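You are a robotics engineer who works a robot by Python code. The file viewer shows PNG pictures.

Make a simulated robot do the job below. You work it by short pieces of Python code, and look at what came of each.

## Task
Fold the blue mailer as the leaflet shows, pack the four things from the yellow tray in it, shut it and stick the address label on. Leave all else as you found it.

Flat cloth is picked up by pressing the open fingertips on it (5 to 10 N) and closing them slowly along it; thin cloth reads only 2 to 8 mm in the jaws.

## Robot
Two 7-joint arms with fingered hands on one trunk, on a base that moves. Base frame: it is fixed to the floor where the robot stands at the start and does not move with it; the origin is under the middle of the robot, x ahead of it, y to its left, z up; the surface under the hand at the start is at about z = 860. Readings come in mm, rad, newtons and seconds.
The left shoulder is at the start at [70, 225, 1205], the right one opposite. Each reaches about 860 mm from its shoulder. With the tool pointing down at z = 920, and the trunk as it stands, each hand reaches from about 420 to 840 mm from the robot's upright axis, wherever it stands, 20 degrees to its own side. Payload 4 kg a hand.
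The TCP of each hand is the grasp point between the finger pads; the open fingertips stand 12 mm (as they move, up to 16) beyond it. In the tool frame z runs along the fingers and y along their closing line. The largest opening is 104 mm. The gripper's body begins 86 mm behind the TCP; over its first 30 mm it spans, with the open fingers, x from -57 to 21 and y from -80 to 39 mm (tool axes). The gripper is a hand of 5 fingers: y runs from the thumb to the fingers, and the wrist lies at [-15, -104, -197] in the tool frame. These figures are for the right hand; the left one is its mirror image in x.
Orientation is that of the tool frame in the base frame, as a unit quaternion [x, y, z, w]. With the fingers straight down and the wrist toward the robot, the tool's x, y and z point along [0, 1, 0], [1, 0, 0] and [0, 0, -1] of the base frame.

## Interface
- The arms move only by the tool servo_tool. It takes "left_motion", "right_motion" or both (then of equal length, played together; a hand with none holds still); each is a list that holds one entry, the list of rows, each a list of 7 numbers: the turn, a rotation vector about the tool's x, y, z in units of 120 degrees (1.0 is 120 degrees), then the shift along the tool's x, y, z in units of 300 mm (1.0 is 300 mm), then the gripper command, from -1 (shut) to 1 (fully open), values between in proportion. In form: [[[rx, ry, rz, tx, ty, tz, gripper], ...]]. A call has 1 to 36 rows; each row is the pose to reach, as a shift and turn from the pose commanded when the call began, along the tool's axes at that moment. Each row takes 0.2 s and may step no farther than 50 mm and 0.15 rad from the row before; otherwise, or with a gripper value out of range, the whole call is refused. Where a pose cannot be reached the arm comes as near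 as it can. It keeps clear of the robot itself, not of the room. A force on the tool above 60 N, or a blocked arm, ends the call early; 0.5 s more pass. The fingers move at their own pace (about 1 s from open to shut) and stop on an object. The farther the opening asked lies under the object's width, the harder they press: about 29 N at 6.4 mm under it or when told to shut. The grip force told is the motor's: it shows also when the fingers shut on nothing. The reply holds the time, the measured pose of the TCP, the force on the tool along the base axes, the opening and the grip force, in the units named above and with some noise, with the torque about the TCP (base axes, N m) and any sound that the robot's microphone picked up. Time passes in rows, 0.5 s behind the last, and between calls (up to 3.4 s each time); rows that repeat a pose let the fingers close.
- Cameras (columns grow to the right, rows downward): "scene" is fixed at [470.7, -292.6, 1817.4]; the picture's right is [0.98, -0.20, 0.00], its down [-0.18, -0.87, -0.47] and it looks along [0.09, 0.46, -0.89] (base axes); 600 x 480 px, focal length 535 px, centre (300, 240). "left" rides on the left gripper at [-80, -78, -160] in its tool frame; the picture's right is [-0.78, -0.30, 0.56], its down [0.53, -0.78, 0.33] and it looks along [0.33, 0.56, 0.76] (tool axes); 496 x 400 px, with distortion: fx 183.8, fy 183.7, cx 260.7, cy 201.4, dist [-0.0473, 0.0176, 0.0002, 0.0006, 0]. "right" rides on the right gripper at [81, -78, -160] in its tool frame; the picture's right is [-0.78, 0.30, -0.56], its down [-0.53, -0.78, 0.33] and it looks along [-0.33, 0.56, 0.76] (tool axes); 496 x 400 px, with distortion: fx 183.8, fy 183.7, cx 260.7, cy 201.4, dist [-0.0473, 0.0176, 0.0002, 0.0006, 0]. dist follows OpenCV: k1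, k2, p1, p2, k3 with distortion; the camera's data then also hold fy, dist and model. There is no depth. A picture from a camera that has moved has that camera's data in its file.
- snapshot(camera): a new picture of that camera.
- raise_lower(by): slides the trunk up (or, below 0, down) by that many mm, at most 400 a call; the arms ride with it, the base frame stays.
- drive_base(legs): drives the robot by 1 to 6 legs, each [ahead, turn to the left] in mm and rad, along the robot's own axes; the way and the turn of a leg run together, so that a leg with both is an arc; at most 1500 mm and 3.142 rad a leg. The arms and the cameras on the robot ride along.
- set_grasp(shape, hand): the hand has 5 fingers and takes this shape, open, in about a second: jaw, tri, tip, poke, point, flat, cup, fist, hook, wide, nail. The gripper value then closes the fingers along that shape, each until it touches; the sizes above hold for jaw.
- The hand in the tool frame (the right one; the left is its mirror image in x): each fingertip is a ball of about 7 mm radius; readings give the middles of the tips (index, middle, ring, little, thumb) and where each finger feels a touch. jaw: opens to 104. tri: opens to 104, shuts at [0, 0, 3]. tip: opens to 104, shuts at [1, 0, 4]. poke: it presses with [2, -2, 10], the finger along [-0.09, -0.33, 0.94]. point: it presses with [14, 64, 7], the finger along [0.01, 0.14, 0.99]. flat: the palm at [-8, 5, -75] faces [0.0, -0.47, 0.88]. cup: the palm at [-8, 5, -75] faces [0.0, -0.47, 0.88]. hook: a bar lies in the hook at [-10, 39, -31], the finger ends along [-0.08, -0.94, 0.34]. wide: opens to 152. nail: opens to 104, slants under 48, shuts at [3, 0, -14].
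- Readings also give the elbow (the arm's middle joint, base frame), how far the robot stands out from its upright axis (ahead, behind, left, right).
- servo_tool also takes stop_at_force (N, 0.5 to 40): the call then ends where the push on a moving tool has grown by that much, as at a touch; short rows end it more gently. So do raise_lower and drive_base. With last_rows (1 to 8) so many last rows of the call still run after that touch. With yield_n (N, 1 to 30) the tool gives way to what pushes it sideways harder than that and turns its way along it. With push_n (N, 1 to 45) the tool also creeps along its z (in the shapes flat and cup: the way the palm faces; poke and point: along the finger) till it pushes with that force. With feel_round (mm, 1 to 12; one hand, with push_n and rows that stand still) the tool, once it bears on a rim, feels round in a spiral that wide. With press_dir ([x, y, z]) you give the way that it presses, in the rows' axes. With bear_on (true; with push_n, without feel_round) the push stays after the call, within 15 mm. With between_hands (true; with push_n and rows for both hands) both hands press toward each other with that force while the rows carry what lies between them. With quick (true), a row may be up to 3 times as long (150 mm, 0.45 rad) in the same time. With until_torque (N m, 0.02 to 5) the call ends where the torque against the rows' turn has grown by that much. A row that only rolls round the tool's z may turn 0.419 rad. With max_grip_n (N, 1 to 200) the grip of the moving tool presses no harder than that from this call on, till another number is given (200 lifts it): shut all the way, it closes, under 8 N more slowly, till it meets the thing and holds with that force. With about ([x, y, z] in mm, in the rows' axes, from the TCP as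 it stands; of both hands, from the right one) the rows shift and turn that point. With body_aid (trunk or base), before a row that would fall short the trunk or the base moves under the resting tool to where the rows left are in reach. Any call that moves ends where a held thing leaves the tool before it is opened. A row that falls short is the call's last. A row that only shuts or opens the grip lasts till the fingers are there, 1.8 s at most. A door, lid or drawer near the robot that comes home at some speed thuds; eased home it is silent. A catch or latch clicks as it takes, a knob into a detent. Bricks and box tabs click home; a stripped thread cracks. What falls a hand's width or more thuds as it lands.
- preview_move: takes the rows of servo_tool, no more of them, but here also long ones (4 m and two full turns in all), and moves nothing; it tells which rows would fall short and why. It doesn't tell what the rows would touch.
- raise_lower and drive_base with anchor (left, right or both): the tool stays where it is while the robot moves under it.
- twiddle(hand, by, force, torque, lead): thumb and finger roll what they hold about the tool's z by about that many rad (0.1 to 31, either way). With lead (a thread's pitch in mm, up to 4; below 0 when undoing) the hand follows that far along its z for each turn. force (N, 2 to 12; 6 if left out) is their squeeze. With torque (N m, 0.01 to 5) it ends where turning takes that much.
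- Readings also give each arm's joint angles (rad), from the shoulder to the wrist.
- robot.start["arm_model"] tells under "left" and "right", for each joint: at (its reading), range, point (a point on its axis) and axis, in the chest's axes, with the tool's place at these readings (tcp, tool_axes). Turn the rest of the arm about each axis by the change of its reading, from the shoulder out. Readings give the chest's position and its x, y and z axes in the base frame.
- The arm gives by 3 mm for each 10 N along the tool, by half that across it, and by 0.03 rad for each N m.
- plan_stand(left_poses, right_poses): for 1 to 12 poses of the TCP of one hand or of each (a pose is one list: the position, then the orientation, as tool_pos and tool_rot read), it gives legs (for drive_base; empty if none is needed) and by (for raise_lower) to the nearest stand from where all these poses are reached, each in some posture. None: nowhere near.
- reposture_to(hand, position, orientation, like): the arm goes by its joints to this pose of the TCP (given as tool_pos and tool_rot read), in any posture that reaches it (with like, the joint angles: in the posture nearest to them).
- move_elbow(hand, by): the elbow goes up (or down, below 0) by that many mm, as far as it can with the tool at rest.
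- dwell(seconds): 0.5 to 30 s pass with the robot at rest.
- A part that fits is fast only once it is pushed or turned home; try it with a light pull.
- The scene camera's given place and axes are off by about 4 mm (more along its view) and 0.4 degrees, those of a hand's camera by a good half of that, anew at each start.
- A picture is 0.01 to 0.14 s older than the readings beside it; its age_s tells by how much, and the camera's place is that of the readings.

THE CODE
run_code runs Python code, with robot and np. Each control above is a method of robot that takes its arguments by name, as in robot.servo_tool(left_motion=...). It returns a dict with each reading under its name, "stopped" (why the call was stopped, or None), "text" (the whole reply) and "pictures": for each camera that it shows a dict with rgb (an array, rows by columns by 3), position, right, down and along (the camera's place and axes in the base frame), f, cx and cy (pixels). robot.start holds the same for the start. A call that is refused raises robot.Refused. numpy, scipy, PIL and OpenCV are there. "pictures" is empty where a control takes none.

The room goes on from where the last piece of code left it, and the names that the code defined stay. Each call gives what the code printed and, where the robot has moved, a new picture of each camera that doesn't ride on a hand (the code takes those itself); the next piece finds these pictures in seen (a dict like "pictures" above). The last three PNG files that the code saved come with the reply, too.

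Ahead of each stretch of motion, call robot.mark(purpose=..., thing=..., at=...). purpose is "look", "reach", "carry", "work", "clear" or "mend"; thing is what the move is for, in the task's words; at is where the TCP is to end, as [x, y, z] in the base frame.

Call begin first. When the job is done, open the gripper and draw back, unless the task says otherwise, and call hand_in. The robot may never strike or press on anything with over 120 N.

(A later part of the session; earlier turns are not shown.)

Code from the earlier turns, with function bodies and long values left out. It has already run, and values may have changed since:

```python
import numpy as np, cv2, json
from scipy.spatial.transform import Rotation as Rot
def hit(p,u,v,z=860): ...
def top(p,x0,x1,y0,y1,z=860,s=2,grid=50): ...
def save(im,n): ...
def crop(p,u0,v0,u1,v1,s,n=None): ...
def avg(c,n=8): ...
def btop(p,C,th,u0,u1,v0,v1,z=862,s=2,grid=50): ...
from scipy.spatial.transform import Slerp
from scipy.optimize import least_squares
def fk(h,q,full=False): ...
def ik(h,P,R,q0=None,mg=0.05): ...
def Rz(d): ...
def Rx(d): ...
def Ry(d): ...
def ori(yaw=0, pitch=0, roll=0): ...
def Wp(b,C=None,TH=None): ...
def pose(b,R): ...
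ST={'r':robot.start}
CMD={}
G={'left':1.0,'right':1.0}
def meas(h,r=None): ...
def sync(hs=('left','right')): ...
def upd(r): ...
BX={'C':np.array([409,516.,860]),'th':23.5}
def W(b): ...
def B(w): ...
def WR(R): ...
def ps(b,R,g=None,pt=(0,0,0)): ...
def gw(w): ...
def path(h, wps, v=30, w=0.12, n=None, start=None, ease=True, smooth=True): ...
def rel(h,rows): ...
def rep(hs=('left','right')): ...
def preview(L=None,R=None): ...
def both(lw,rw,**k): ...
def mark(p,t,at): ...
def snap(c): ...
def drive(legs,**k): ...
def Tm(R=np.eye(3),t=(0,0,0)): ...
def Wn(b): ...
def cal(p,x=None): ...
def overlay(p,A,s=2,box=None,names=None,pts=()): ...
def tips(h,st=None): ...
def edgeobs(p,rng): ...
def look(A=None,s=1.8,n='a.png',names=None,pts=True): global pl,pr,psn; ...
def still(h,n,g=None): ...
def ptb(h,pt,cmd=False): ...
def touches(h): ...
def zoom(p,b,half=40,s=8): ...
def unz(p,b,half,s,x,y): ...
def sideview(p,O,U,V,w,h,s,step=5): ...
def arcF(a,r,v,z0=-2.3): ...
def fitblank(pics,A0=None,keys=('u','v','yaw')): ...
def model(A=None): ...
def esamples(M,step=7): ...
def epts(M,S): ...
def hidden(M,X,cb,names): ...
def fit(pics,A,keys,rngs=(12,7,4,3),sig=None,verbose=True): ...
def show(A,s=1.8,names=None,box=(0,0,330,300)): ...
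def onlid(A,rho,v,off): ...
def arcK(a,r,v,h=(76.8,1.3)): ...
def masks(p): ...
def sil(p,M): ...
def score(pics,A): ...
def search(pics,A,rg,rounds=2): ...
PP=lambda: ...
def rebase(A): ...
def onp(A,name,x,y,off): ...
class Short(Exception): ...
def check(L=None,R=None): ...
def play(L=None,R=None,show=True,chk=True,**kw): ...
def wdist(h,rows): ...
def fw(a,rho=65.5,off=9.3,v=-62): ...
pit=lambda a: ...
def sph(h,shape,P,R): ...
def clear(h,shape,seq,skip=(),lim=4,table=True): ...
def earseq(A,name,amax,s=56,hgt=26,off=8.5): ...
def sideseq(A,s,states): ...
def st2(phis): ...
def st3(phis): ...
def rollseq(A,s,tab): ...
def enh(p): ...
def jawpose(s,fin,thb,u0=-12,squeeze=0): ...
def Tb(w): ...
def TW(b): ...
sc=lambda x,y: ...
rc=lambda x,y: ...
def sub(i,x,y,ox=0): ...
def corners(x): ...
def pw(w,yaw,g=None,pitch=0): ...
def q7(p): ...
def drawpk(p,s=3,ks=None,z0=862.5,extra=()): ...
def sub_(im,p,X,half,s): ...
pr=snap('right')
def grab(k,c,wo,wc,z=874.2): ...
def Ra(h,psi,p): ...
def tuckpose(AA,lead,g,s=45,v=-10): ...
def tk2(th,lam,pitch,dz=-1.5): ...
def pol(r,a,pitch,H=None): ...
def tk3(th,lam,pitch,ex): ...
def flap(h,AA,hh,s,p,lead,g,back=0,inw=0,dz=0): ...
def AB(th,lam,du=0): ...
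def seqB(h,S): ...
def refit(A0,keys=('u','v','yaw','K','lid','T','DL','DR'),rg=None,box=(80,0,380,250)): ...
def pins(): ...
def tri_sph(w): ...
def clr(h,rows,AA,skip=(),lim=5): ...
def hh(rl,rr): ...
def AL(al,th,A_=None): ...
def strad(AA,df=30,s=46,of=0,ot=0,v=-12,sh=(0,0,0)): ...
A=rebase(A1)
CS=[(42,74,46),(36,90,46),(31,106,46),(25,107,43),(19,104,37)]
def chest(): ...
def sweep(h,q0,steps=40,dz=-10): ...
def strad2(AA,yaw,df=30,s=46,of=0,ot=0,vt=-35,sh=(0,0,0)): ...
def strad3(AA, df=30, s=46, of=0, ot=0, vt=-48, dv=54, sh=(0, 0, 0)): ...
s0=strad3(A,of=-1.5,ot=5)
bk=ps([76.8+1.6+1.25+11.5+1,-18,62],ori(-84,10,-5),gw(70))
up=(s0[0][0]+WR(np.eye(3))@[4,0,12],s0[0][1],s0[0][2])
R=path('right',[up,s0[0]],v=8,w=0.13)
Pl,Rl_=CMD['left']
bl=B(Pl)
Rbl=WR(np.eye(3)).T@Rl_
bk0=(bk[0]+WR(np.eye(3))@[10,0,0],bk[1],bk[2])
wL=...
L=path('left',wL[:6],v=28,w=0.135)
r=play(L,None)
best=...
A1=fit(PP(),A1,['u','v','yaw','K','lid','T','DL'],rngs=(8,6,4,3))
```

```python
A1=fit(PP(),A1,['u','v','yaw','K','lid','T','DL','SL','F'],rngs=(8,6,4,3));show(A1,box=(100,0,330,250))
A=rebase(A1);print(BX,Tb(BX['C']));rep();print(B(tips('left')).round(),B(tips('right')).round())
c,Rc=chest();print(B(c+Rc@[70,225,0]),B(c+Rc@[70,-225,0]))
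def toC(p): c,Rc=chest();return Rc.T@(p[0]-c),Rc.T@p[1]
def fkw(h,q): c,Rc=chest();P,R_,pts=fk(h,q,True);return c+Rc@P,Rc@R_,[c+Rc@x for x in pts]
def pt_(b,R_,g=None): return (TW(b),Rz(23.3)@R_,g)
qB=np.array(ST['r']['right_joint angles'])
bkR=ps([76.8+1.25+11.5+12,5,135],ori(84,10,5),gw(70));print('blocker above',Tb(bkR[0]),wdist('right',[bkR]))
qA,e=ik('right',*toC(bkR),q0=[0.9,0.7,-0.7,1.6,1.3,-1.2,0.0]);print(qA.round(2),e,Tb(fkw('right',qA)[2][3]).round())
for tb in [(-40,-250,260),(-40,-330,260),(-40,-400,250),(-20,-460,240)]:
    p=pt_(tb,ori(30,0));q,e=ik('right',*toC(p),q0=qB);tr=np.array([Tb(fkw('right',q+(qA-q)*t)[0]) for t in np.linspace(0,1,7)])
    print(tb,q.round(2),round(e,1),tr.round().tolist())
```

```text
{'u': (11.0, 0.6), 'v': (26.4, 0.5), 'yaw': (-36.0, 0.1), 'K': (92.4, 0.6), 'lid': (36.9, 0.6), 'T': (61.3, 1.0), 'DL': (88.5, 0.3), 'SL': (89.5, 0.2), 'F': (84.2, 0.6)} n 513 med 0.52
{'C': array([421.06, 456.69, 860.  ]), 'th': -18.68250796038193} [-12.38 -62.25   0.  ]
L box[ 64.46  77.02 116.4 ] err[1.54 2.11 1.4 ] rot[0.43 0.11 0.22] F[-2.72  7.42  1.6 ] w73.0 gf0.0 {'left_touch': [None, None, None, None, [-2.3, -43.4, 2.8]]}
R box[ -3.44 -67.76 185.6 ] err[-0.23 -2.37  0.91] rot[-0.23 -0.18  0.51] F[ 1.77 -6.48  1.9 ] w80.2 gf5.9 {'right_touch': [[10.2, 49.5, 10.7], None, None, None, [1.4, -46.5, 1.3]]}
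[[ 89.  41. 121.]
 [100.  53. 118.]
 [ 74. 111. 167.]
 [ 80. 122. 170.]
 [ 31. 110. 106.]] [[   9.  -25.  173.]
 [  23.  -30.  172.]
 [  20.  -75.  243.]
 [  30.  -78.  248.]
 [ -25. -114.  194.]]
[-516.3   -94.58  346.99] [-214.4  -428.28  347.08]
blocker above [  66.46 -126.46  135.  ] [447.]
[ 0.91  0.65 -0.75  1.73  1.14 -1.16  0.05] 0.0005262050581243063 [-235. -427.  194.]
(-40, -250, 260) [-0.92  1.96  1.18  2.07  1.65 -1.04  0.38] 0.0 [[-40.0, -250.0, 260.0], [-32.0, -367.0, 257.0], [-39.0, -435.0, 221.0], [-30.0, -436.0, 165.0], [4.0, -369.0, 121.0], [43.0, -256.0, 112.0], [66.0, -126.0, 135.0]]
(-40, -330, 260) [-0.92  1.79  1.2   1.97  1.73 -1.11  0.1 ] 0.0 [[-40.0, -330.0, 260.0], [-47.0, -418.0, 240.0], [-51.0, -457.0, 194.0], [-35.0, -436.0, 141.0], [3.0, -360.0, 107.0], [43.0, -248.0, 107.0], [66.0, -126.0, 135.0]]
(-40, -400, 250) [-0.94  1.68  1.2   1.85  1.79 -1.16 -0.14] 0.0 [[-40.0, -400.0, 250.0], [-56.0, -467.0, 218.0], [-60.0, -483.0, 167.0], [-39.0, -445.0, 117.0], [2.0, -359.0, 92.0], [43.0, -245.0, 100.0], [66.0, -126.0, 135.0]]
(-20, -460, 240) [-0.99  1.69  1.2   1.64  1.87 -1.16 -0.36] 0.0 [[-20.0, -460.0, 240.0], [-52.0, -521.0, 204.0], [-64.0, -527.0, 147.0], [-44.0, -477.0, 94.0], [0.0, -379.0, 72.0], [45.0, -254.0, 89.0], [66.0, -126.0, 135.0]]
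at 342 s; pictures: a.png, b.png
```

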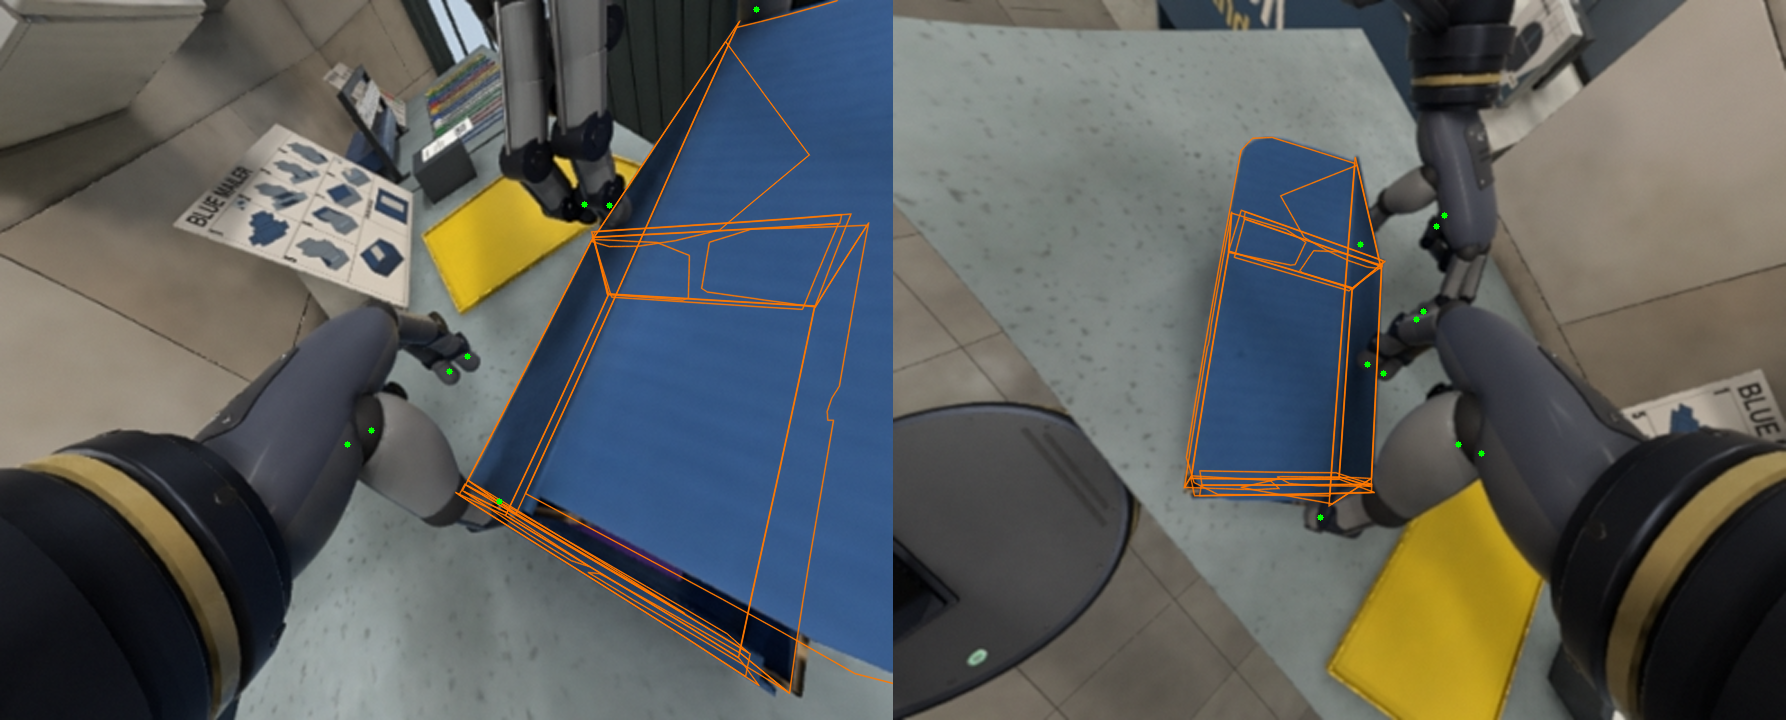

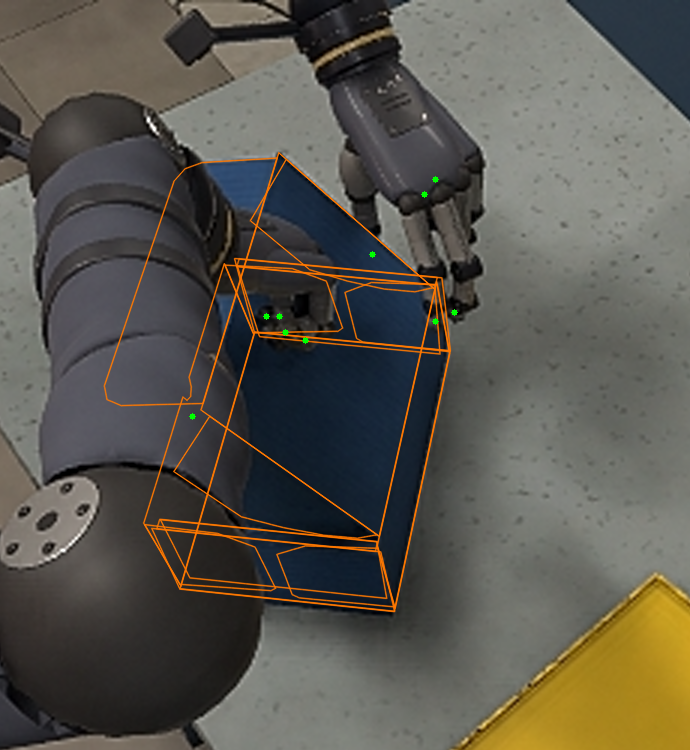

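```python
A['F']=86;A['DL']=90;A['v']=-2;A=rebase(A)
def stradL(AA,df=30,s=46,of=0,ot=0,vt=80,dv=-22,sh=(0,0,0)):
    F=onp(AA,'lid',0,149.7-df,8.25+of);Tb_=onp(AA,'T',0,s,8.25+ot);Tb_[1]=vt;F[1]=vt+dv
    d=F-Tb_;D=np.linalg.norm(d);w=np.sqrt(D*D-81)-14
    x=least_squares(lambda x:ori(x[0],x[1])@[-9,w+14,1.2]-d,[-15,0]).x;Rb=ori(*x)
    return ps(Tb_+sh,Rb,gw(w),(0,-w/2-7,2.5)),x.round(1),round(w,1)
s0=stradL(A,of=16,ot=20);print(B(s0[0][0]),s0[1:])
Pl,Rl_=CMD['left'];bl=B(Pl);Rbl=WR(np.eye(3)).T@Rl_;Rs=Slerp([0,1],Rot.from_matrix([Rbl,ori(*s0[1])]))
wL=[ps(bl+[2,12,2],Rbl,gw(76)),ps(bl+[4,22,25],Rbl,gw(76)),ps([55,100,195],Rs(0.2).as_matrix()),ps([15,88,228],Rs(0.65).as_matrix()),(s0[0][0]+[0,0,8],s0[0][1],s0[0][2])]
L=path('left',wL[:1],n=2);L+=path('left',wL[1:],v=24,w=0.12,start=L[-1])
clr('left',L[1:],A);hh(L,[CMD['right']+(G['right'],)]*len(L));print(wdist('left',L))
sq=[stradL(AL(al,th),s=s) for al,th,s in CS]
print(check(L+path('left',[x[0] for x in sq],v=14,w=0.12,start=L[-1]),None))
mark('mend','lid of the mailer, take it over with the left hand',s0[0][0])
r=play(L,None);touches('left');touches('right');print(r['left_joint angles'])
look();A1=refit(A,keys=('u','v','yaw','K','lid','T'),rg=dict(u=(8,1),lid=(8,1),T=(8,1),yaw=(6,1),v=(8,1)),box=(100,0,330,250))
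```

```text
[-25.98  73.33 202.81] (array([ -8.3, -16. ]), np.float64(80.4))
clr left {('tT', 'DL'): (0.7, 0), ('tN', 'DL'): (4.5, 0)}
hand-hand (25, 'cam', 'cam', 11)
[591. 595. 597. 597. 589. 579. 564. 548. 531. 514. 501. 492.]
True
t 345.2 ['right_touch: [[12.5, 40.3, 11.3], -, -, -, [-0.7, -36.0, 3.1]]', "left joints allow a turn about the tool's z of: [1.571, -2.269]"]
L box[-24.15  72.92 210.7 ] err[ 1.83 -0.41 -0.11] rot[ 0.1   0.02 -0.25] F[0.19 0.06 0.3 ] w78.6 gf0.2 {}
R box[ -3.98 -63.83 185.7 ] err[-0.78 -0.45  1.01] rot[-0.    0.04 -0.13] F[ 0.67 -1.04  1.4 ] w61.4 gf0.6 {'right_touch': [[12.5, 40.3, 11.3], None, None, None, [-0.7, -36.0, 3.1]]}
 touch right 0 [12.5, 40.3, 11.3] [ -0.95 -24.64 166.64]
 touch right 4 [-0.7, -36.0, 3.1] [-17.36 -97.15 189.8 ]
[1.923, 0.368, -1.82, 1.511, 1.826, -1.122, 0.23]
search {'u': -7.5, 'lid': 36.9, 'T': 65.3, 'yaw': 3.5, 'v': 12.0}
{'u': (-6.6, 0.6), 'v': (15.5, 0.2), 'yaw': (3.5, 0.1), 'K': (90.9, 0.5), 'lid': (39.2, 0.6), 'T': (55.5, 1.0)} n 478 med 0.5
at 345 s; pictures: scene, a.png, b.png
```

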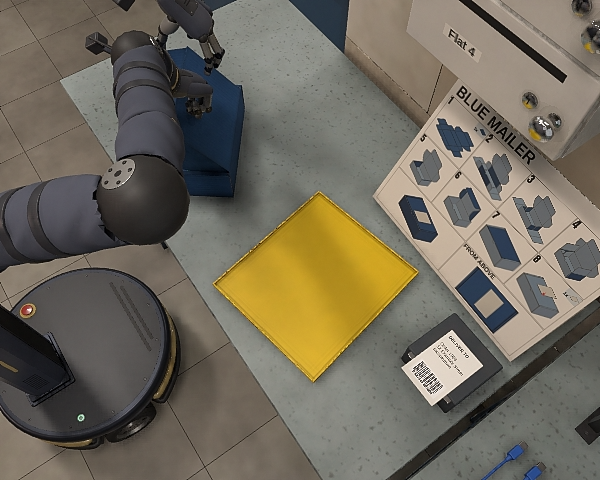

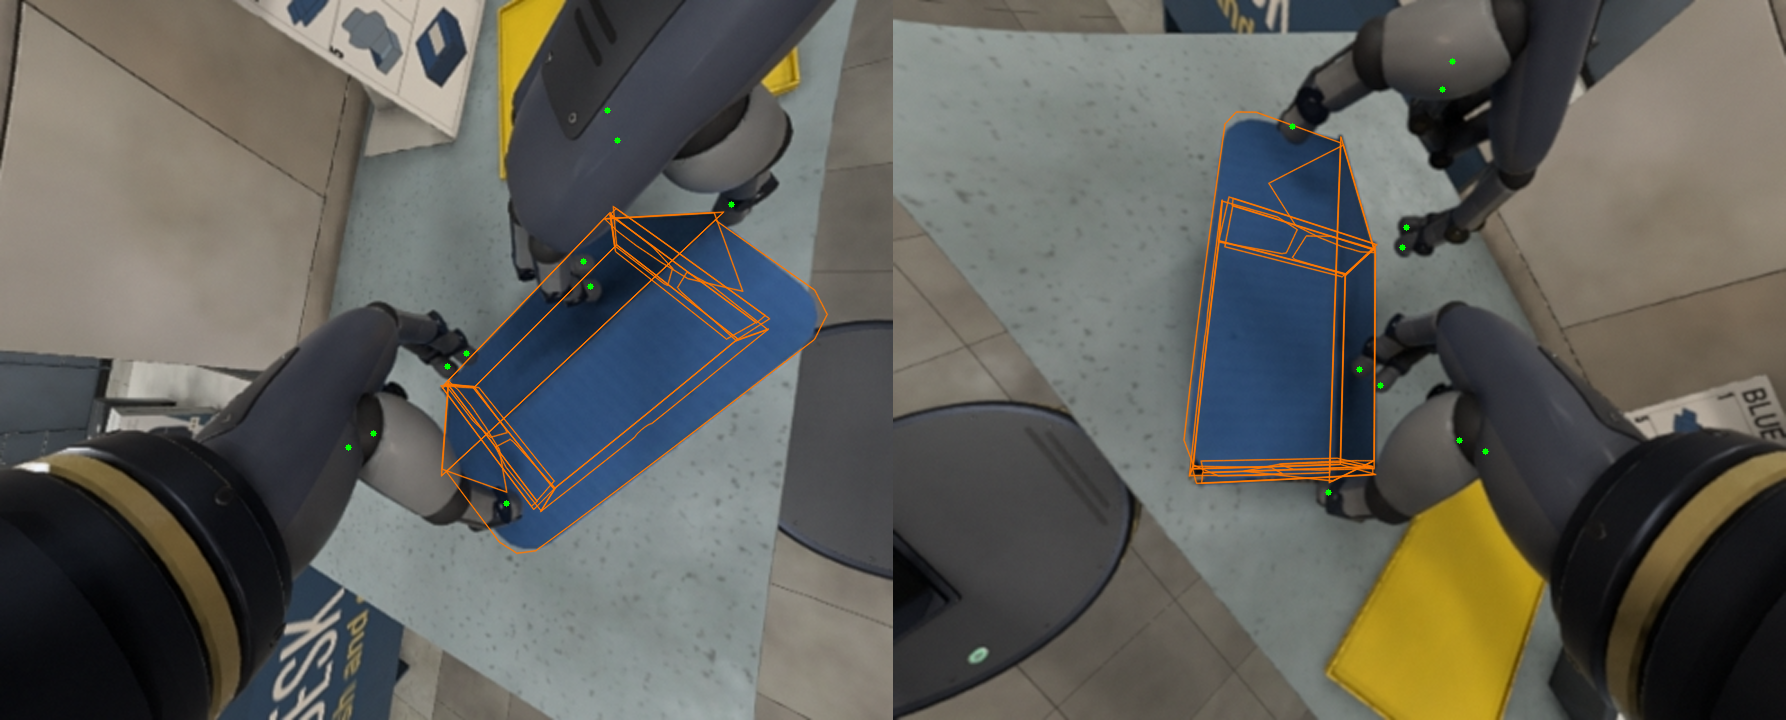

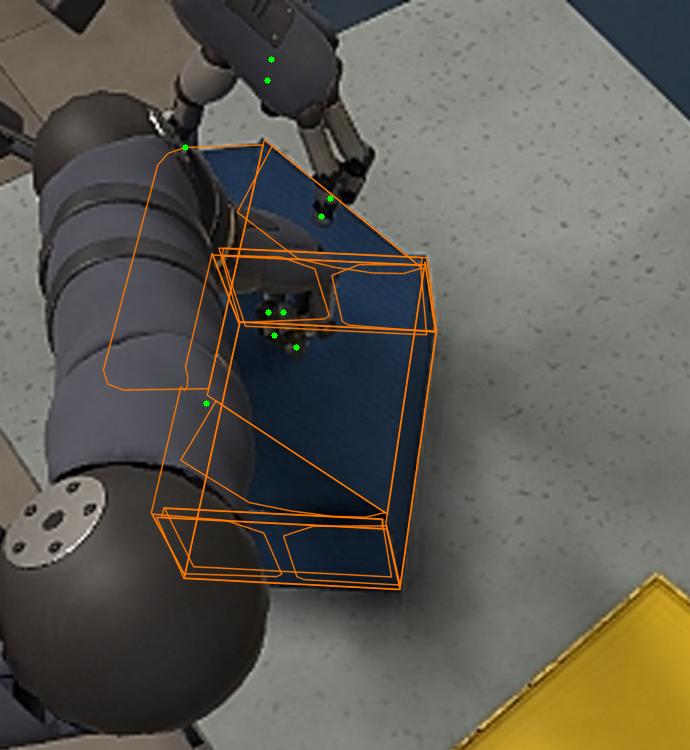

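```python
A1=fit(PP(),dict(A1,T=64),['u','v','yaw','K','lid','T'],rngs=(5,3));A=rebase(A1);print(BX,Tb(BX['C']))
s0=stradL(A,of=-1.0,ot=7,vt=62,dv=-14);print(B(s0[0][0]),s0[1:])
L=path('left',[(s0[0][0]+WR(np.eye(3))@[3,0,10],s0[0][1],s0[0][2]),s0[0]],v=9,w=0.1)
hh(L,[CMD['right']+(gw(62),)]*len(L));clr('left',L,A,lim=2)
r=play(L,None);touches('left');touches('right')
Pr,Rr_=CMD['right'];pB=pt_((-40,-330,260),ori(30,0),gw(70))
R=[(Pr+[0,0,2],Rr_,gw(78))]*2
R+=path('right',[(Pr+WR(np.eye(3))@[4,-6,28],Rr_,gw(80)),(TW([-45,-170,245]),Slerp([0,1],Rot.from_matrix([Rr_,pB[1]]))(0.4).as_matrix(),gw(76)),pB],v=32,start=R[-1])
clr('right',R[2:],A);hh([L[-1]]*len(R),R);print(check(None,R))
```

```text
{'u': (-6.5, 0.6), 'v': (15.5, 0.2), 'yaw': (3.5, 0.1), 'K': (90.9, 0.5), 'lid': (39.1, 0.5), 'T': (55.4, 1.0)} n 480 med 0.47
{'C': array([419.23, 471.55, 860.  ]), 'th': -15.23157110550774} [ -8.18 -47.88   0.  ]
[-30.52  59.41 192.03] (array([ -4. , -20.9]), np.float64(64.5))
hand-hand (20, 'cam', 'cam', 4)
clr left {('iT', 'lid'): (-1.0, 4), ('iN', 'lid'): (-0.1, 4), ('mT', 'lid'): (-0.0, 4), ('mN', 'lid'): (0.8, 4)}
t 346.7 ['right_touch: [[12.6, 40.0, 10.6], -, -, -, [-0.6, -36.4, 3.0]]', "left joints allow a turn about the tool's z of: [1.571, -2.094]"]
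L box[-29.38  59.42 191.4 ] err[ 1.15  0.01 -0.63] rot[0.12 0.31 0.31] F[0.4  0.42 0.3 ] w64.0 gf0.0 {}
R box[ -2.24 -79.43 185.6 ] err[-0.78 -0.49  0.91] rot[-0.    0.04 -0.13] F[ 0.27 -1.38  1.7 ] w61.3 gf0.2 {'right_touch': [[12.6, 40.0, 10.6], None, None, None, [-0.6, -36.4, 3.0]]}
 touch right 0 [12.6, 40.0, 10.6] [  2.98 -40.59 167.29]
 touch right 4 [-0.6, -36.4, 3.0] [ -17.86 -112.17  189.88]
clr right {}
hand-hand (20, 'cam', 'cam', 1)
True
at 347 s; pictures: scene
```

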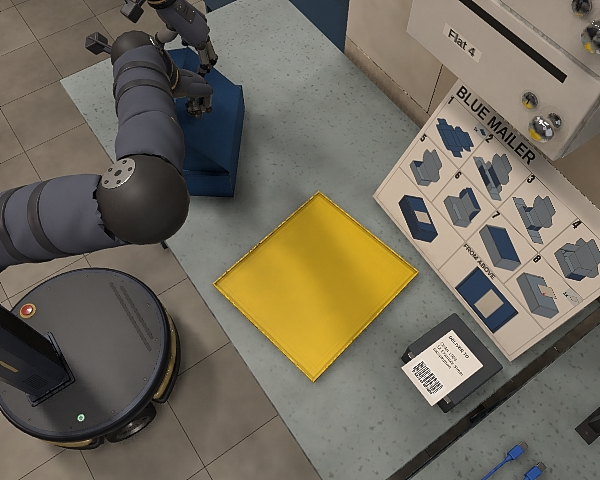

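```python
mark('mend','right arm into a low-elbow posture on its way behind the mailer',TW([50,-230,170]))
r=play(None,R);touches('left');print(r['right_joint angles'])
pE=(TW([55,-225,165]),WR(ori(84,10,5)),gw(70))
qA,e=ik('right',*toC(pE),q0=[0.9,0.7,-0.7,1.6,1.3,-1.2,0.0]);q=np.array(r['right_joint angles'])
print(qA.round(2),e,[Tb(fkw('right',q+(qA-q)*t)[0]).round().tolist() for t in np.linspace(0,1,7)])
look();A1=refit(A,keys=('u','v','yaw','K','lid','T','F'),rg=dict(u=(8,1),lid=(8,1),T=(12,1),yaw=(6,1),v=(8,1)),box=(100,0,330,250))
```

```text
t 349.6 ['left_touch: [[-8.2, 35.9, 9.6], -, -, -, -]', "right joints allow a turn about the tool's z of: [2.967, -2.967]"]
L box[-28.96  59.43 191.3 ] err[ 1.56  0.02 -0.73] rot[0.12 0.31 0.31] F[ 0.97 -0.15  0.1 ] w63.9 gf0.0 {'left_touch': [[-8.2, 35.9, 9.6], None, None, None, None]}
R box[ 149.99 -241.52  259.8 ] err[-0.86 -1.   -0.2 ] rot[ 0.11  0.33 -0.12] F[-0.39 -0.11  0.9 ] w70.2 gf0.1 {}
 touch left 0 [-8.2, 35.9, 9.6] [  0.39  49.04 169.43]
[-0.819, 1.794, 1.07, 1.974, 1.756, -1.086, 0.093]
[ 0.88  0.85 -0.61  1.7   1.42 -1.22 -0.21] 0.0005864859550671911 [[-40.0, -331.0, 258.0], [-45.0, -405.0, 248.0], [-48.0, -441.0, 220.0], [-37.0, -436.0, 184.0], [-9.0, -390.0, 156.0], [26.0, -314.0, 150.0], [55.0, -225.0, 165.0]]
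search {'u': 0.0, 'lid': 39.1, 'T': 59.4, 'yaw': 1.0, 'v': -1.0}
{'u': (0.1, 0.4), 'v': (-1.4, 0.2), 'yaw': (0.0, 0.1), 'K': (91.0, 0.4), 'lid': (38.8, 0.5), 'T': (60.9, 0.4), 'F': (87.2, 0.5)} n 693 med 0.81
at 350 s; pictures: scene, a.png, b.png
```

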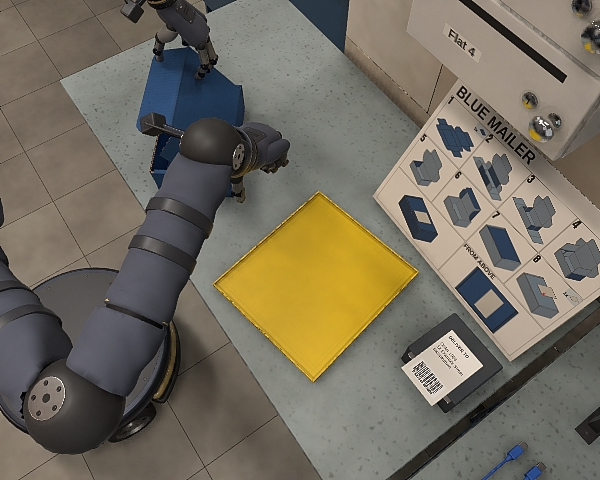

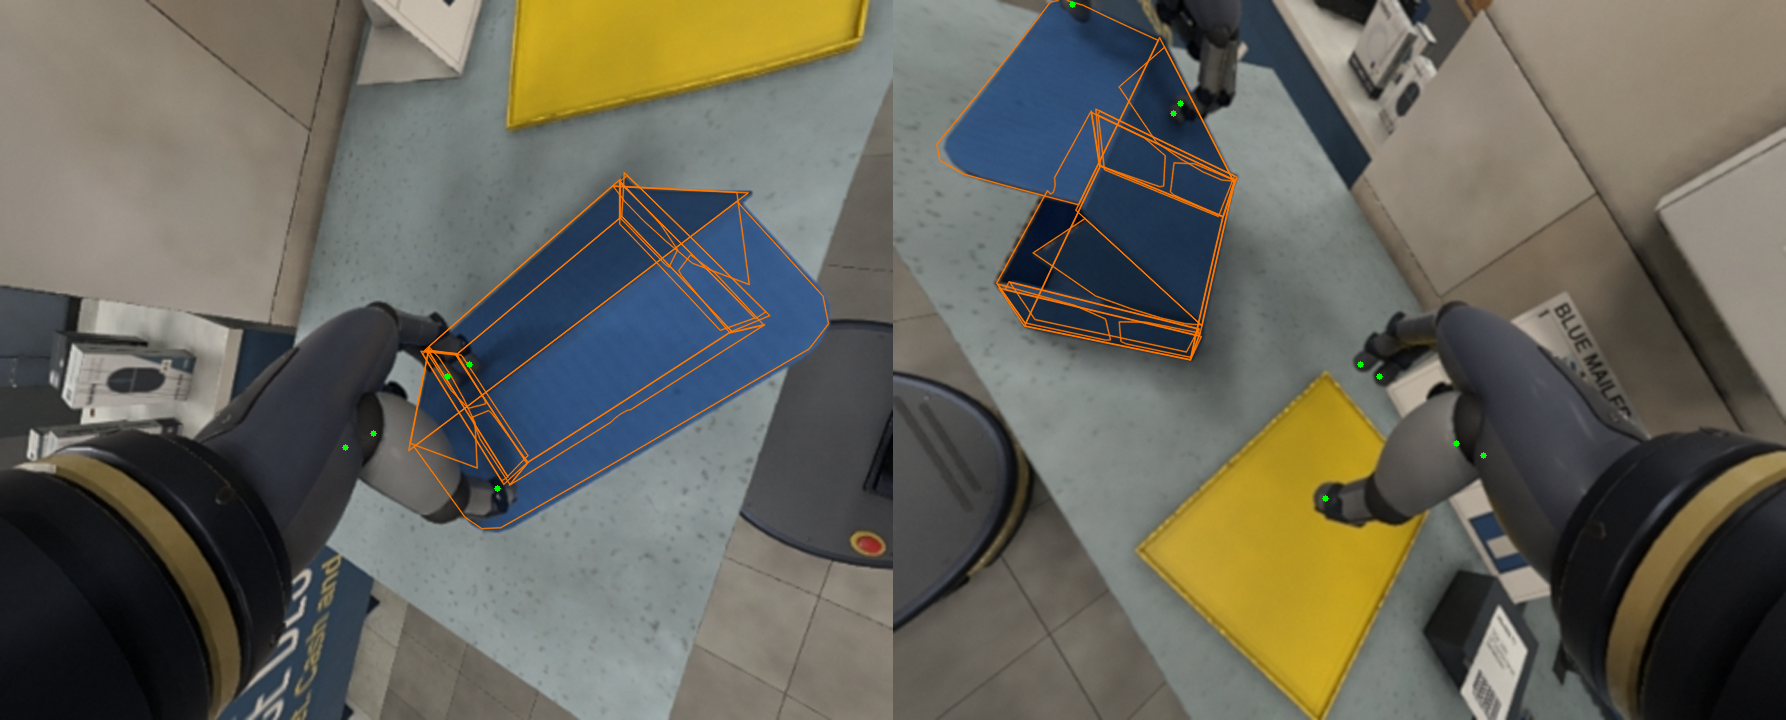

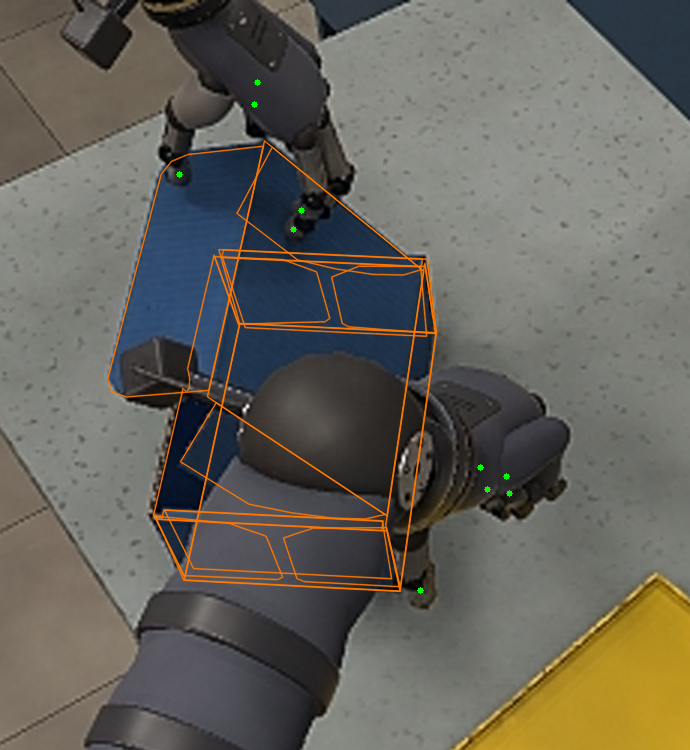

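```python
PB1=pr
A=rebase(A1)
r=upd(robot.reposture_to(hand='right',position=[float(x) for x in pE[0]],orientation=[float(x) for x in Rot.from_matrix(pE[1]).as_quat()],like=[float(x) for x in qA]))
print(r['stopped'],r['right_joint angles']);CMD['right']=pE[:2];rep()
bk=ps([76.8-0.8+1.25+11.5+1.5,26,62],ori(84,10,7),gw(70))
clr('right',[bk],A,lim=8);print(B(bk[0]+bk[1]@[81,-78,-160]))
bk0=(bk[0]+WR(np.eye(3))@[12,0,12],bk[1],bk[2])
R=path('right',[ps([125,-10,110],ori(84,10,7)),bk0,bk],v=26);clr('right',R[:-3],A);hh([CMD['left']+(G['left'],)]*len(R),R)
sq=[stradL(AL(al,th),s=s,vt=55,dv=-14) for al,th,s in CS];hh([x[0] for x in sq],[bk]*len(sq))
for x in sq: print(B(x[0][0]).round(),x[1:])
print(check(None,R))
```

```text
None [0.869, 0.84, -0.581, 1.702, 1.407, -1.229, -0.218]
L box[-28.99  61.03 191.2 ] err[ 1.63  0.14 -0.83] rot[0.12 0.31 0.31] F[0.98 0.58 0.1 ] w63.1 gf0.1 {'left_touch': [[-9.0, 35.8, 8.8], [4.5, 38.4, 11.8], None, None, None]}
R box[159.62 -96.36 164.4 ] err[ 0.09  1.52 -0.6 ] rot[-0.17 -0.05  0.03] F[ 0.34 -0.11 -0.5 ] w70.2 gf0.0 {}
clr right {('iT', 'K'): (1.4, 0), ('iN', 'K'): (5.1, 0), ('iD', 'K'): (5.0, 0), ('tT', 'K'): (1.5, 0), ('tN', 'K'): (2.3, 0), ('tI', 'K'): (0.7, 0), ('iT', 'lid'): (6.9, 0), ('iD', 'lid'): (5.0, 0), ('tI', 'lid'): (2.1, 0), ('tM', 'lid'): (7.1, 0)}
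[ 18.6  -73.16 214.57]
clr right {}
hand-hand (57, 'iP', 'p2', 8)
hand-hand (76, 'iP', 'p2', 0)
[-43.  53. 166.] (array([-4. ,  3.7]), np.float64(58.1))
[-49.  53. 147.] (array([-4.5, 19.6]), np.float64(53.2))
[-49.  53. 133.] (array([-5.7, 34.8]), np.float64(47.2))
[-53.  53. 121.] (array([-6.3, 39.3]), np.float64(44.6))
[-58.  53. 110.] (array([-6.6, 39.2]), np.float64(41.6))
True
at 353 s; pictures: scene
```

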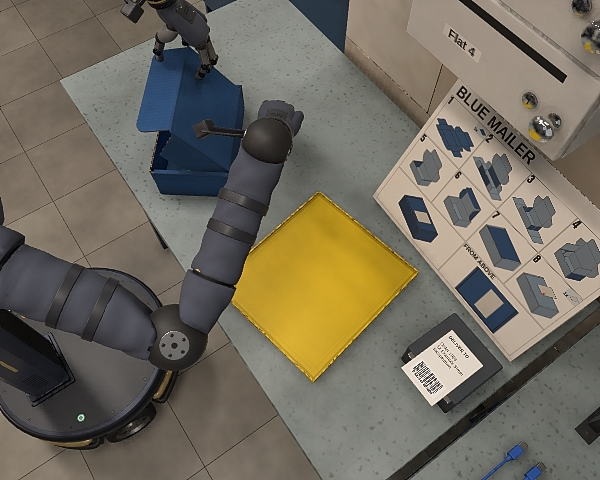

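```python
mark('reach','back wall of the mailer, to steady it',bk[0])
r=play(None,R);touches('right');touches('left')
def stroke(al,th,s,F,A_=None,df=30):
    AA=AL(al,th,A_);n=model(AA)['T'][0][:3,2]
    return stradL(AA,s=s,df=df,vt=55,dv=-14,sh=0.8*F*n+[0,0,-1])[0]
sq=[stroke(46,63,46,0),stroke(42,75,46,3),stroke(36,92,46,6),stroke(32,105,46,7.5)]
mark('work','shut the lid, tuck inside the front wall',sq[-1][0])
L=path('left',sq,v=7,w=0.08);print(len(L))
r=play(L,None);touches('left');touches('right')
look();A1=refit(AL(32,103),keys=('u','v','yaw','K','lid','T','F'),rg=dict(u=(8,1),lid=(8,1),T=(14,1),yaw=(6,1),v=(8,1)),box=(100,0,330,250))
```

```text
t 355.6 ['left_touch: [[-8.8, 36.2, 9.0], [3.6, 38.3, 11.7], -, -, -]', "right joints allow a turn about the tool's z of: [1.571, -1.92]"]
L box[-29.06  60.9  191.4 ] err[ 1.56  0.02 -0.63] rot[-0.05  0.35  0.37] F[ 1.46 -0.02  0.4 ] w63.8 gf0.1 {'left_touch': [[-8.8, 36.2, 9.0], [3.6, 38.3, 11.7], None, None, None]}
R box[90.13 26.42 63.6 ] err[-0.12  0.42  1.6 ] rot[-0.28 -0.04  0.04] F[-1.12  0.32 -0.9 ] w70.2 gf0.1 {}
 touch left 0 [-8.8, 36.2, 9.0] [  0.79  49.82 170.07]
 touch left 1 [3.6, 38.3, 11.7] [  2.75  62.11 166.84]
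14
STOPPED: stopped in row 14 (left hand): the held thing left the tool; the commanded pose is now the measured one
t 359.2 ['left_touch: [-, -, -, -, [0.9, -30.1, 7.8]]', 'right_touch: [[14.8, 41.8, 3.2], -, -, -, [6.3, -44.4, 3.9]]', "left joints allow a turn about the tool's z of: [5.411, -2.269]", 'stopped in row 14 (left hand): the held thing left the tool; the commanded pose is now the measured one']
L box[-45.09  50.85 134.6 ] err[0. 0. 0.] rot[0. 0. 0.] F[-1.37  0.46  2.5 ] w49.0 gf0.1 {'left_touch': [None, None, None, None, [0.9, -30.1, 7.8]]}
R box[90.75 26.07 63.9 ] err[0.5  0.07 1.9 ] rot[-0.14  0.06 -0.06] F[ 2.   -0.49  0.3 ] w72.7 gf0.1 {'right_touch': [[14.8, 41.8, 3.2], None, None, None, [6.3, -44.4, 3.9]]}
 touch left 4 [0.9, -30.1, 7.8] [-66.13  53.84 111.89]
 touch right 0 [14.8, 41.8, 3.2] [80.04 68.8  69.93]
 touch right 4 [6.3, -44.4, 3.9] [ 79.57 -16.16  53.03]
search {'u': 2.0, 'lid': 58.0, 'T': 103.0, 'yaw': 0.0, 'v': 0.0}
{'u': (-0.5, 0.2), 'v': (0.6, 0.2), 'yaw': (-0.3, 0.1), 'K': (90.1, 0.2), 'lid': (58.4, 0.2), 'T': (100.1, 0.5), 'F': (85.1, 0.3)} n 428 med 0.52
at 359 s; pictures: scene, a.png, b.png
```

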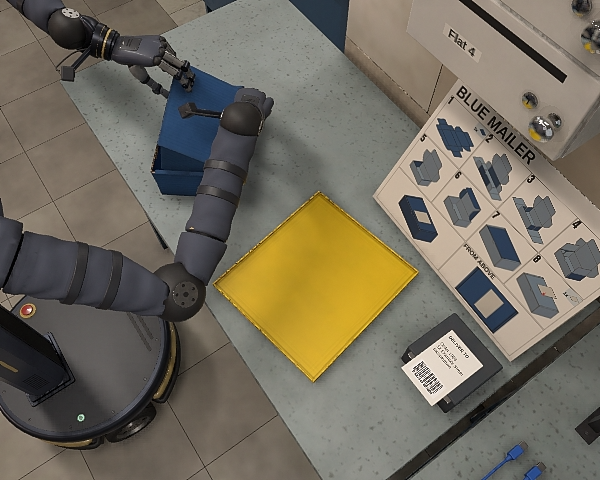

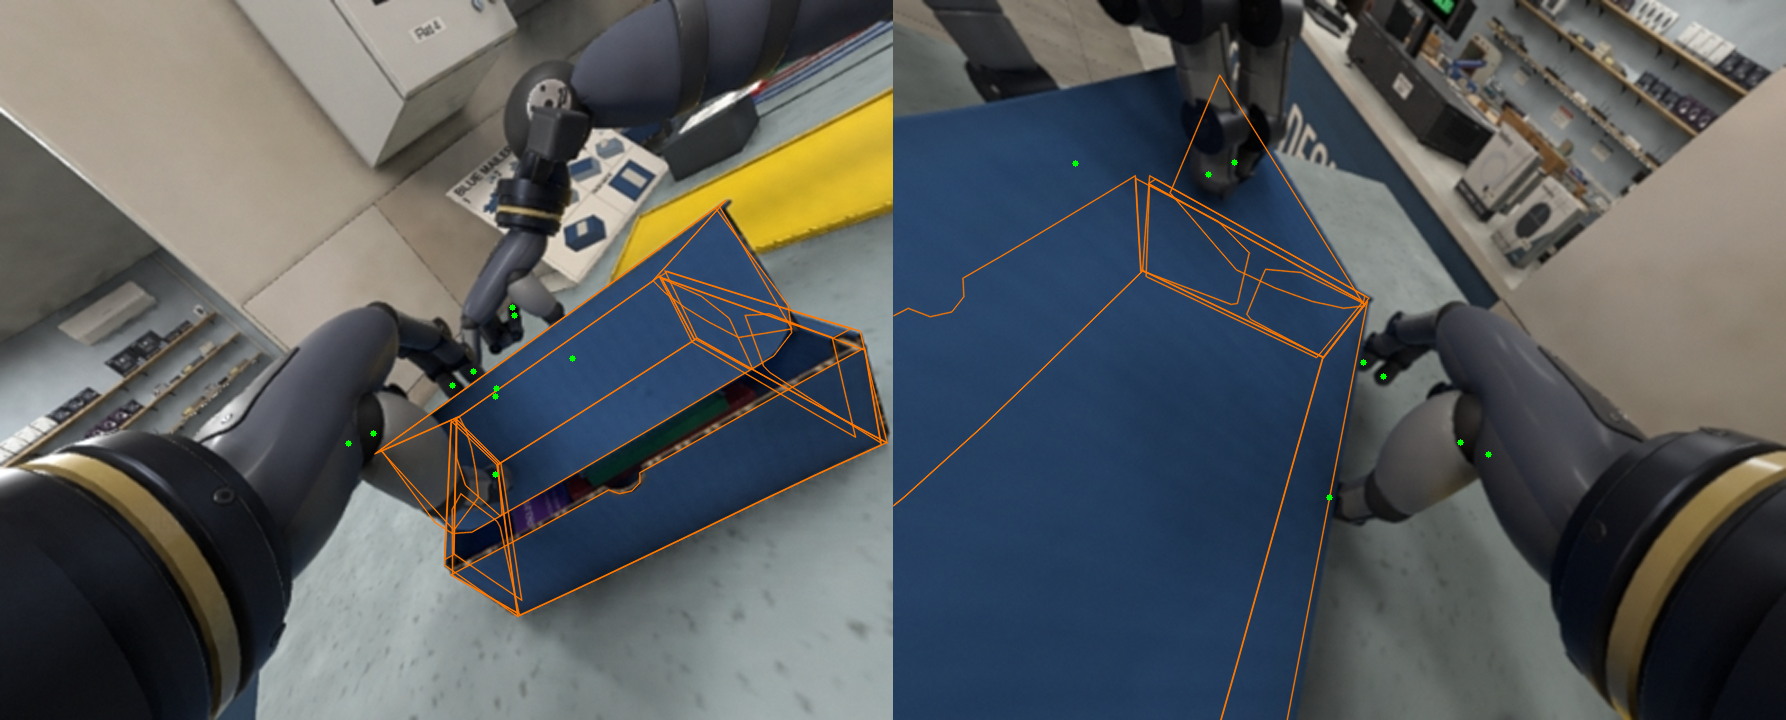

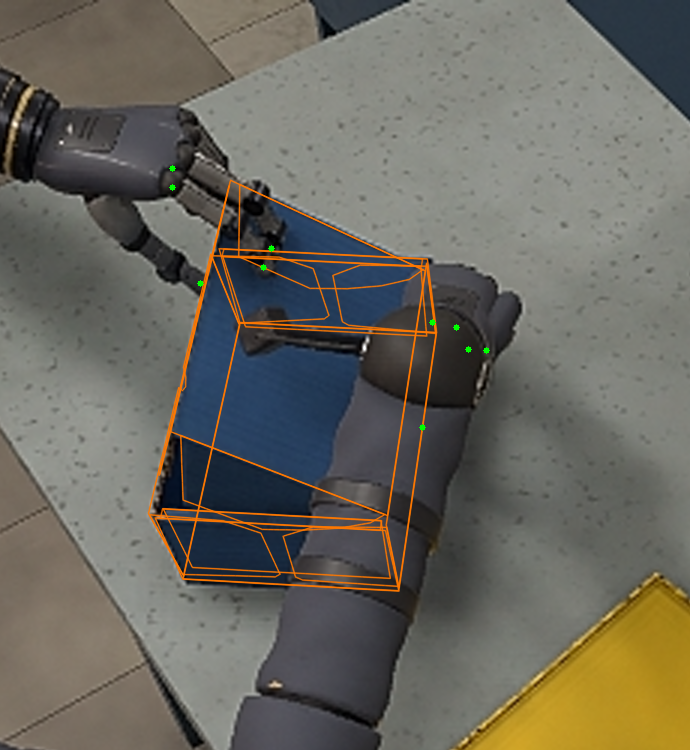

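```python
A=rebase(A1)
sq=[stroke(28,103,45,3.5),stroke(23,103,42,3.5),stroke(16,99,32,3.5)]
for x in sq: print(B(x[0]).round(),round((x[2]+1)*52,1))
L=path('left',sq,v=5,w=0.08);print(len(L));clr('left',L[-1:],AL(16,99),lim=6)
r=play(L,None,stop_at_force=8);touches('left');touches('right')
look();A1=refit(AL(17,97),keys=('u','v','yaw','K','lid','T','F'),rg=dict(u=(5,1),lid=(10,1),T=(8,1),yaw=(3,1),v=(4,1)),box=(100,0,330,250))
```

```text
[-49.  53. 125.] 47.7
[-52.  53. 116.] 45.5
[-56.  53. 105.] 39.9
8
clr left {('tT', 'F'): (4.5, 0), ('tN', 'F'): (3.5, 0), ('iT', 'lid'): (-0.5, 0), ('iN', 'lid'): (3.0, 0), ('mT', 'lid'): (0.1, 0), ('mN', 'lid'): (3.6, 0), ('tT', 'T'): (-2.9, 0), ('tN', 'T'): (-0.2, 0)}
t 361.1 ['left_touch: [[-9.0, 24.9, 6.6], [4.8, 26.1, 10.4], -, -, [0.2, -25.9, 6.6]]', 'right_touch: [[15.3, 40.5, 3.7], -, -, -, [7.0, -42.3, 2.7]]', "left joints allow a turn about the tool's z of: [5.236, -2.269]"]
L box[-56.23  53.37 104.6 ] err[-0.03  0.69 -0.55] rot[-0.17  0.13  0.09] F[-0.99 -1.31  3.5 ] w45.2 gf5.2 {'left_touch': [[-9.0, 24.9, 6.6], [4.8, 26.1, 10.4], None, None, [0.2, -25.9, 6.6]]}
R box[90.64 26.09 64.8 ] err[0.03 0.26 2.8 ] rot[-0.37  0.09  0.04] F[ 1.08  0.61 -0.1 ] w68.1 gf0.5 {'right_touch': [[15.3, 40.5, 3.7], None, None, None, [7.0, -42.3, 2.7]]}
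 touch left 0 [-9.0, 24.9, 6.6] [-33.35  41.67 113.79]
 touch left 1 [4.8, 26.1, 10.4] [-28.61  55.02 111.44]
 touch left 4 [0.2, -25.9, 6.6] [-73.24  55.57  84.1 ]
 touch right 0 [15.3, 40.5, 3.7] [79.16 67.63 70.34]
 touch right 4 [7.0, -42.3, 2.7] [ 79.2  -14.24  55.41]
search {'u': 1.0, 'lid': 72.4, 'T': 97.5, 'yaw': 0.5, 'v': 0.0}
{'u': (-0.2, 0.2), 'v': (0.1, 0.2), 'yaw': (-0.3, 0.1), 'K': (89.3, 0.2), 'lid': (72.7, 0.2), 'T': (96.0, 1.5), 'F': (84.7, 0.4)} n 484 med 0.51
at 361 s; pictures: scene, a.png, b.png
```

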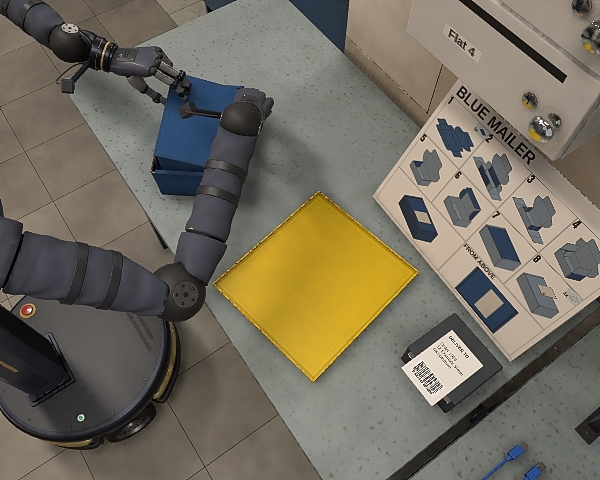

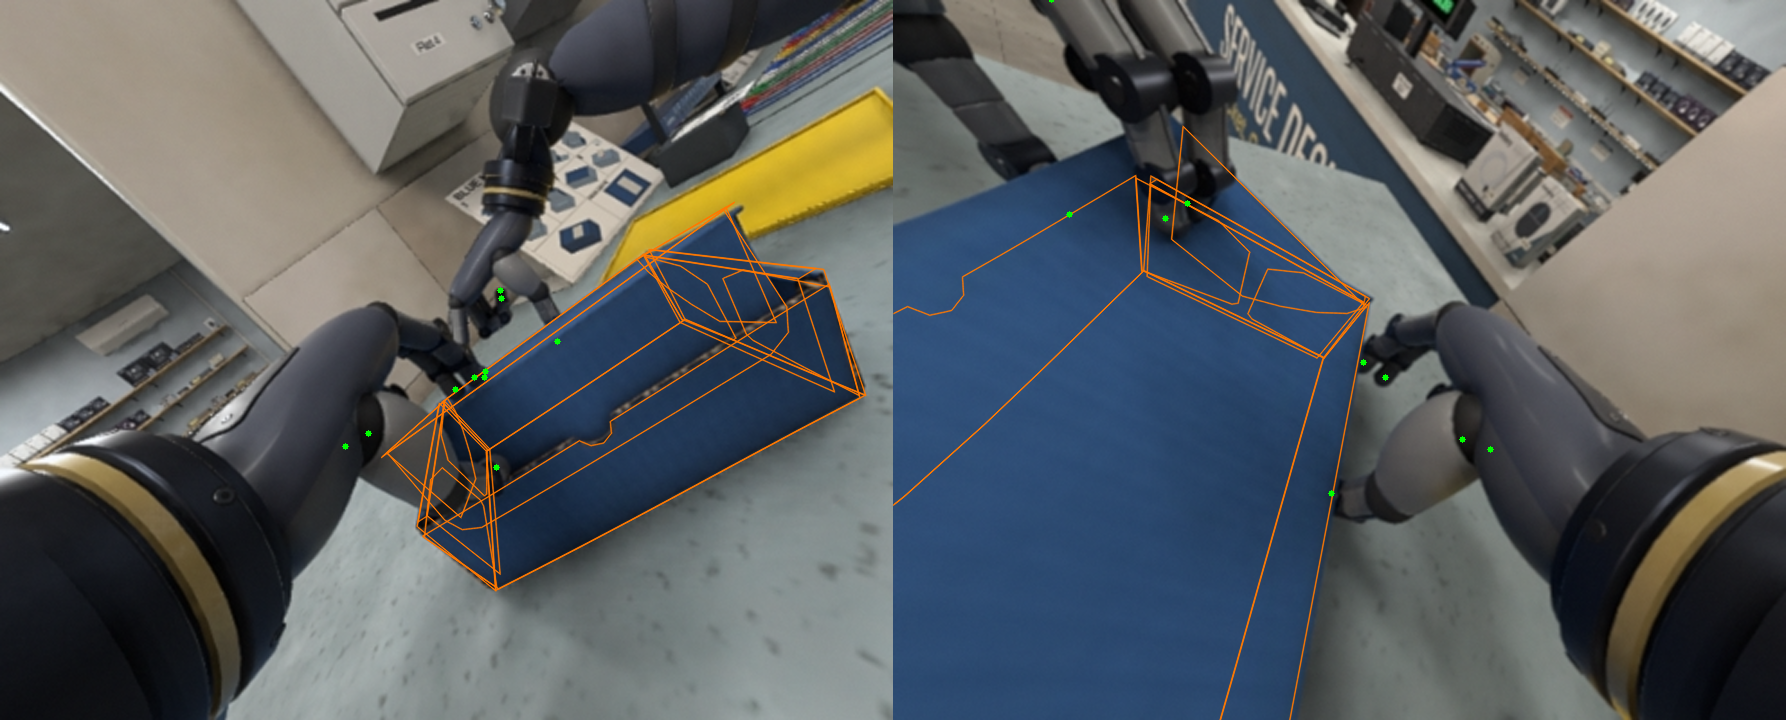

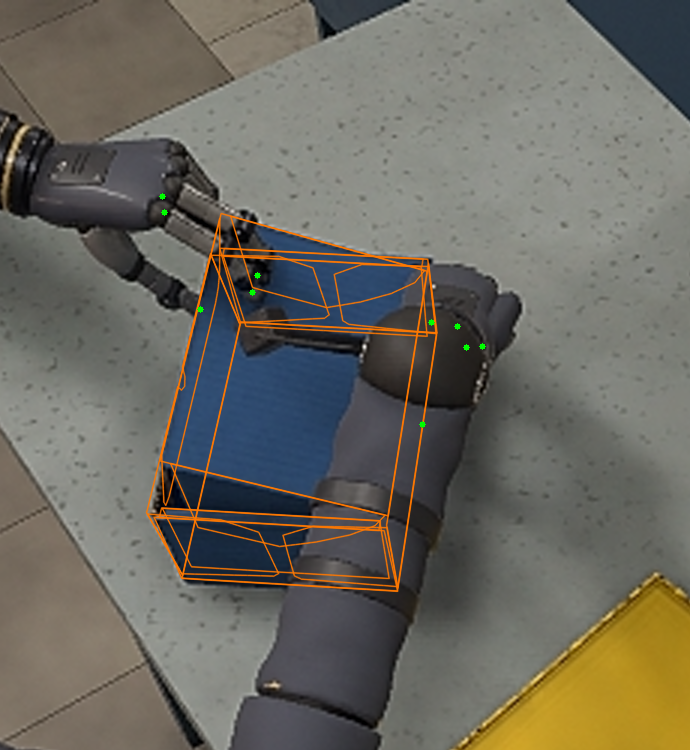

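```python
A=rebase(A1)
def press(al,w,pitch,df=30,v=46,yaw=-6,dz=0):
    F=onp(AL(al,90),'lid',0,149.7-df,8.25);F[1]=v;F[2]+=dz
    return ps(F,ori(yaw,pitch),gw(w),(-9,w/2+7,3.7))
print(B(tips('left'))[0],onp(A,'lid',0,149.7-36,8.25))
sq=[press(17,58,36,36,42),press(16,72,30,34,42),press(8,72,27,30,42),press(2,72,25,26,42)]
L=path('left',sq[:2],n=3);L+=path('left',sq[2:],v=7,start=L[-1],ease=False)
clr('left',L[:3],AL(17,95),lim=3);clr('left',L[-1:],AL(2,88),lim=3)
r=play(L,None,stop_at_force=10);touches('left');touches('right')
look();A1=refit(AL(3,88),keys=('u','v','yaw','K','lid','F'),rg=dict(u=(5,1),lid=(8,1),yaw=(3,1),v=(4,1)),box=(100,0,330,250))
```

```text
[-31.75  42.98 118.73] [-27.78  -0.   121.28]
clr left {('tT', 'F'): (-5.1, 0), ('tN', 'F'): (-3.4, 0), ('iT', 'lid'): (-2.0, 2), ('mT', 'lid'): (-1.5, 2), ('tT', 'T'): (1.8, 0), ('iN', 'lid'): (0.9, 2), ('mN', 'lid'): (1.5, 2)}
clr left {('iT', 'lid'): (-0.0, 0), ('iN', 'lid'): (0.6, 0), ('mT', 'lid'): (0.1, 0), ('mN', 'lid'): (0.7, 0)}
STOPPED: stopped in row 5 (left hand): the force on the tool changed by as much as was asked; the commanded pose now lies on the row's line, as far along as the tool got
t 362.7 ['left_touch: [-, [10.4, 42.8, 11.8], -, -, [-5.1, -51.5, 7.1]]', "left joints allow a turn about the tool's z of: [5.236, -2.269]", "stopped in row 5 (left hand): the force on the tool changed by as much as was asked; the commanded pose now lies on the row's line, as far along as the tool got"]
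L box[-64.7   53.47 107.1 ] err[0. 0. 0.] rot[0. 0. 0.] F[ 2.71 -2.25 10.8 ] w77.1 gf0.1 {'left_touch': [None, [10.4, 42.8, 11.8], None, None, [-5.1, -51.5, 7.1]]}
R box[91.81 23.36 63.9 ] err[ 1.09 -2.77  1.9 ] rot[-0.37  0.09  0.04] F[0.13 0.66 0.5 ] w71.1 gf0.1 {}
 touch left 1 [10.4, 42.8, 11.8] [-20.92  59.34 118.39]
 touch left 4 [-5.1, -51.5, 7.1] [-106.     52.73   75.11]
search {'u': -7.5, 'lid': 75.7, 'yaw': 1.5, 'v': -0.5}
{'u': (-17.4, 0.6), 'v': (2.5, 0.4), 'yaw': (1.3, 0.3), 'K': (88.6, 0.5), 'lid': (73.5, 0.7), 'F': (89.7, 0.8)} n 205 med 0.95
at 363 s; pictures: scene, a.png, b.png
```

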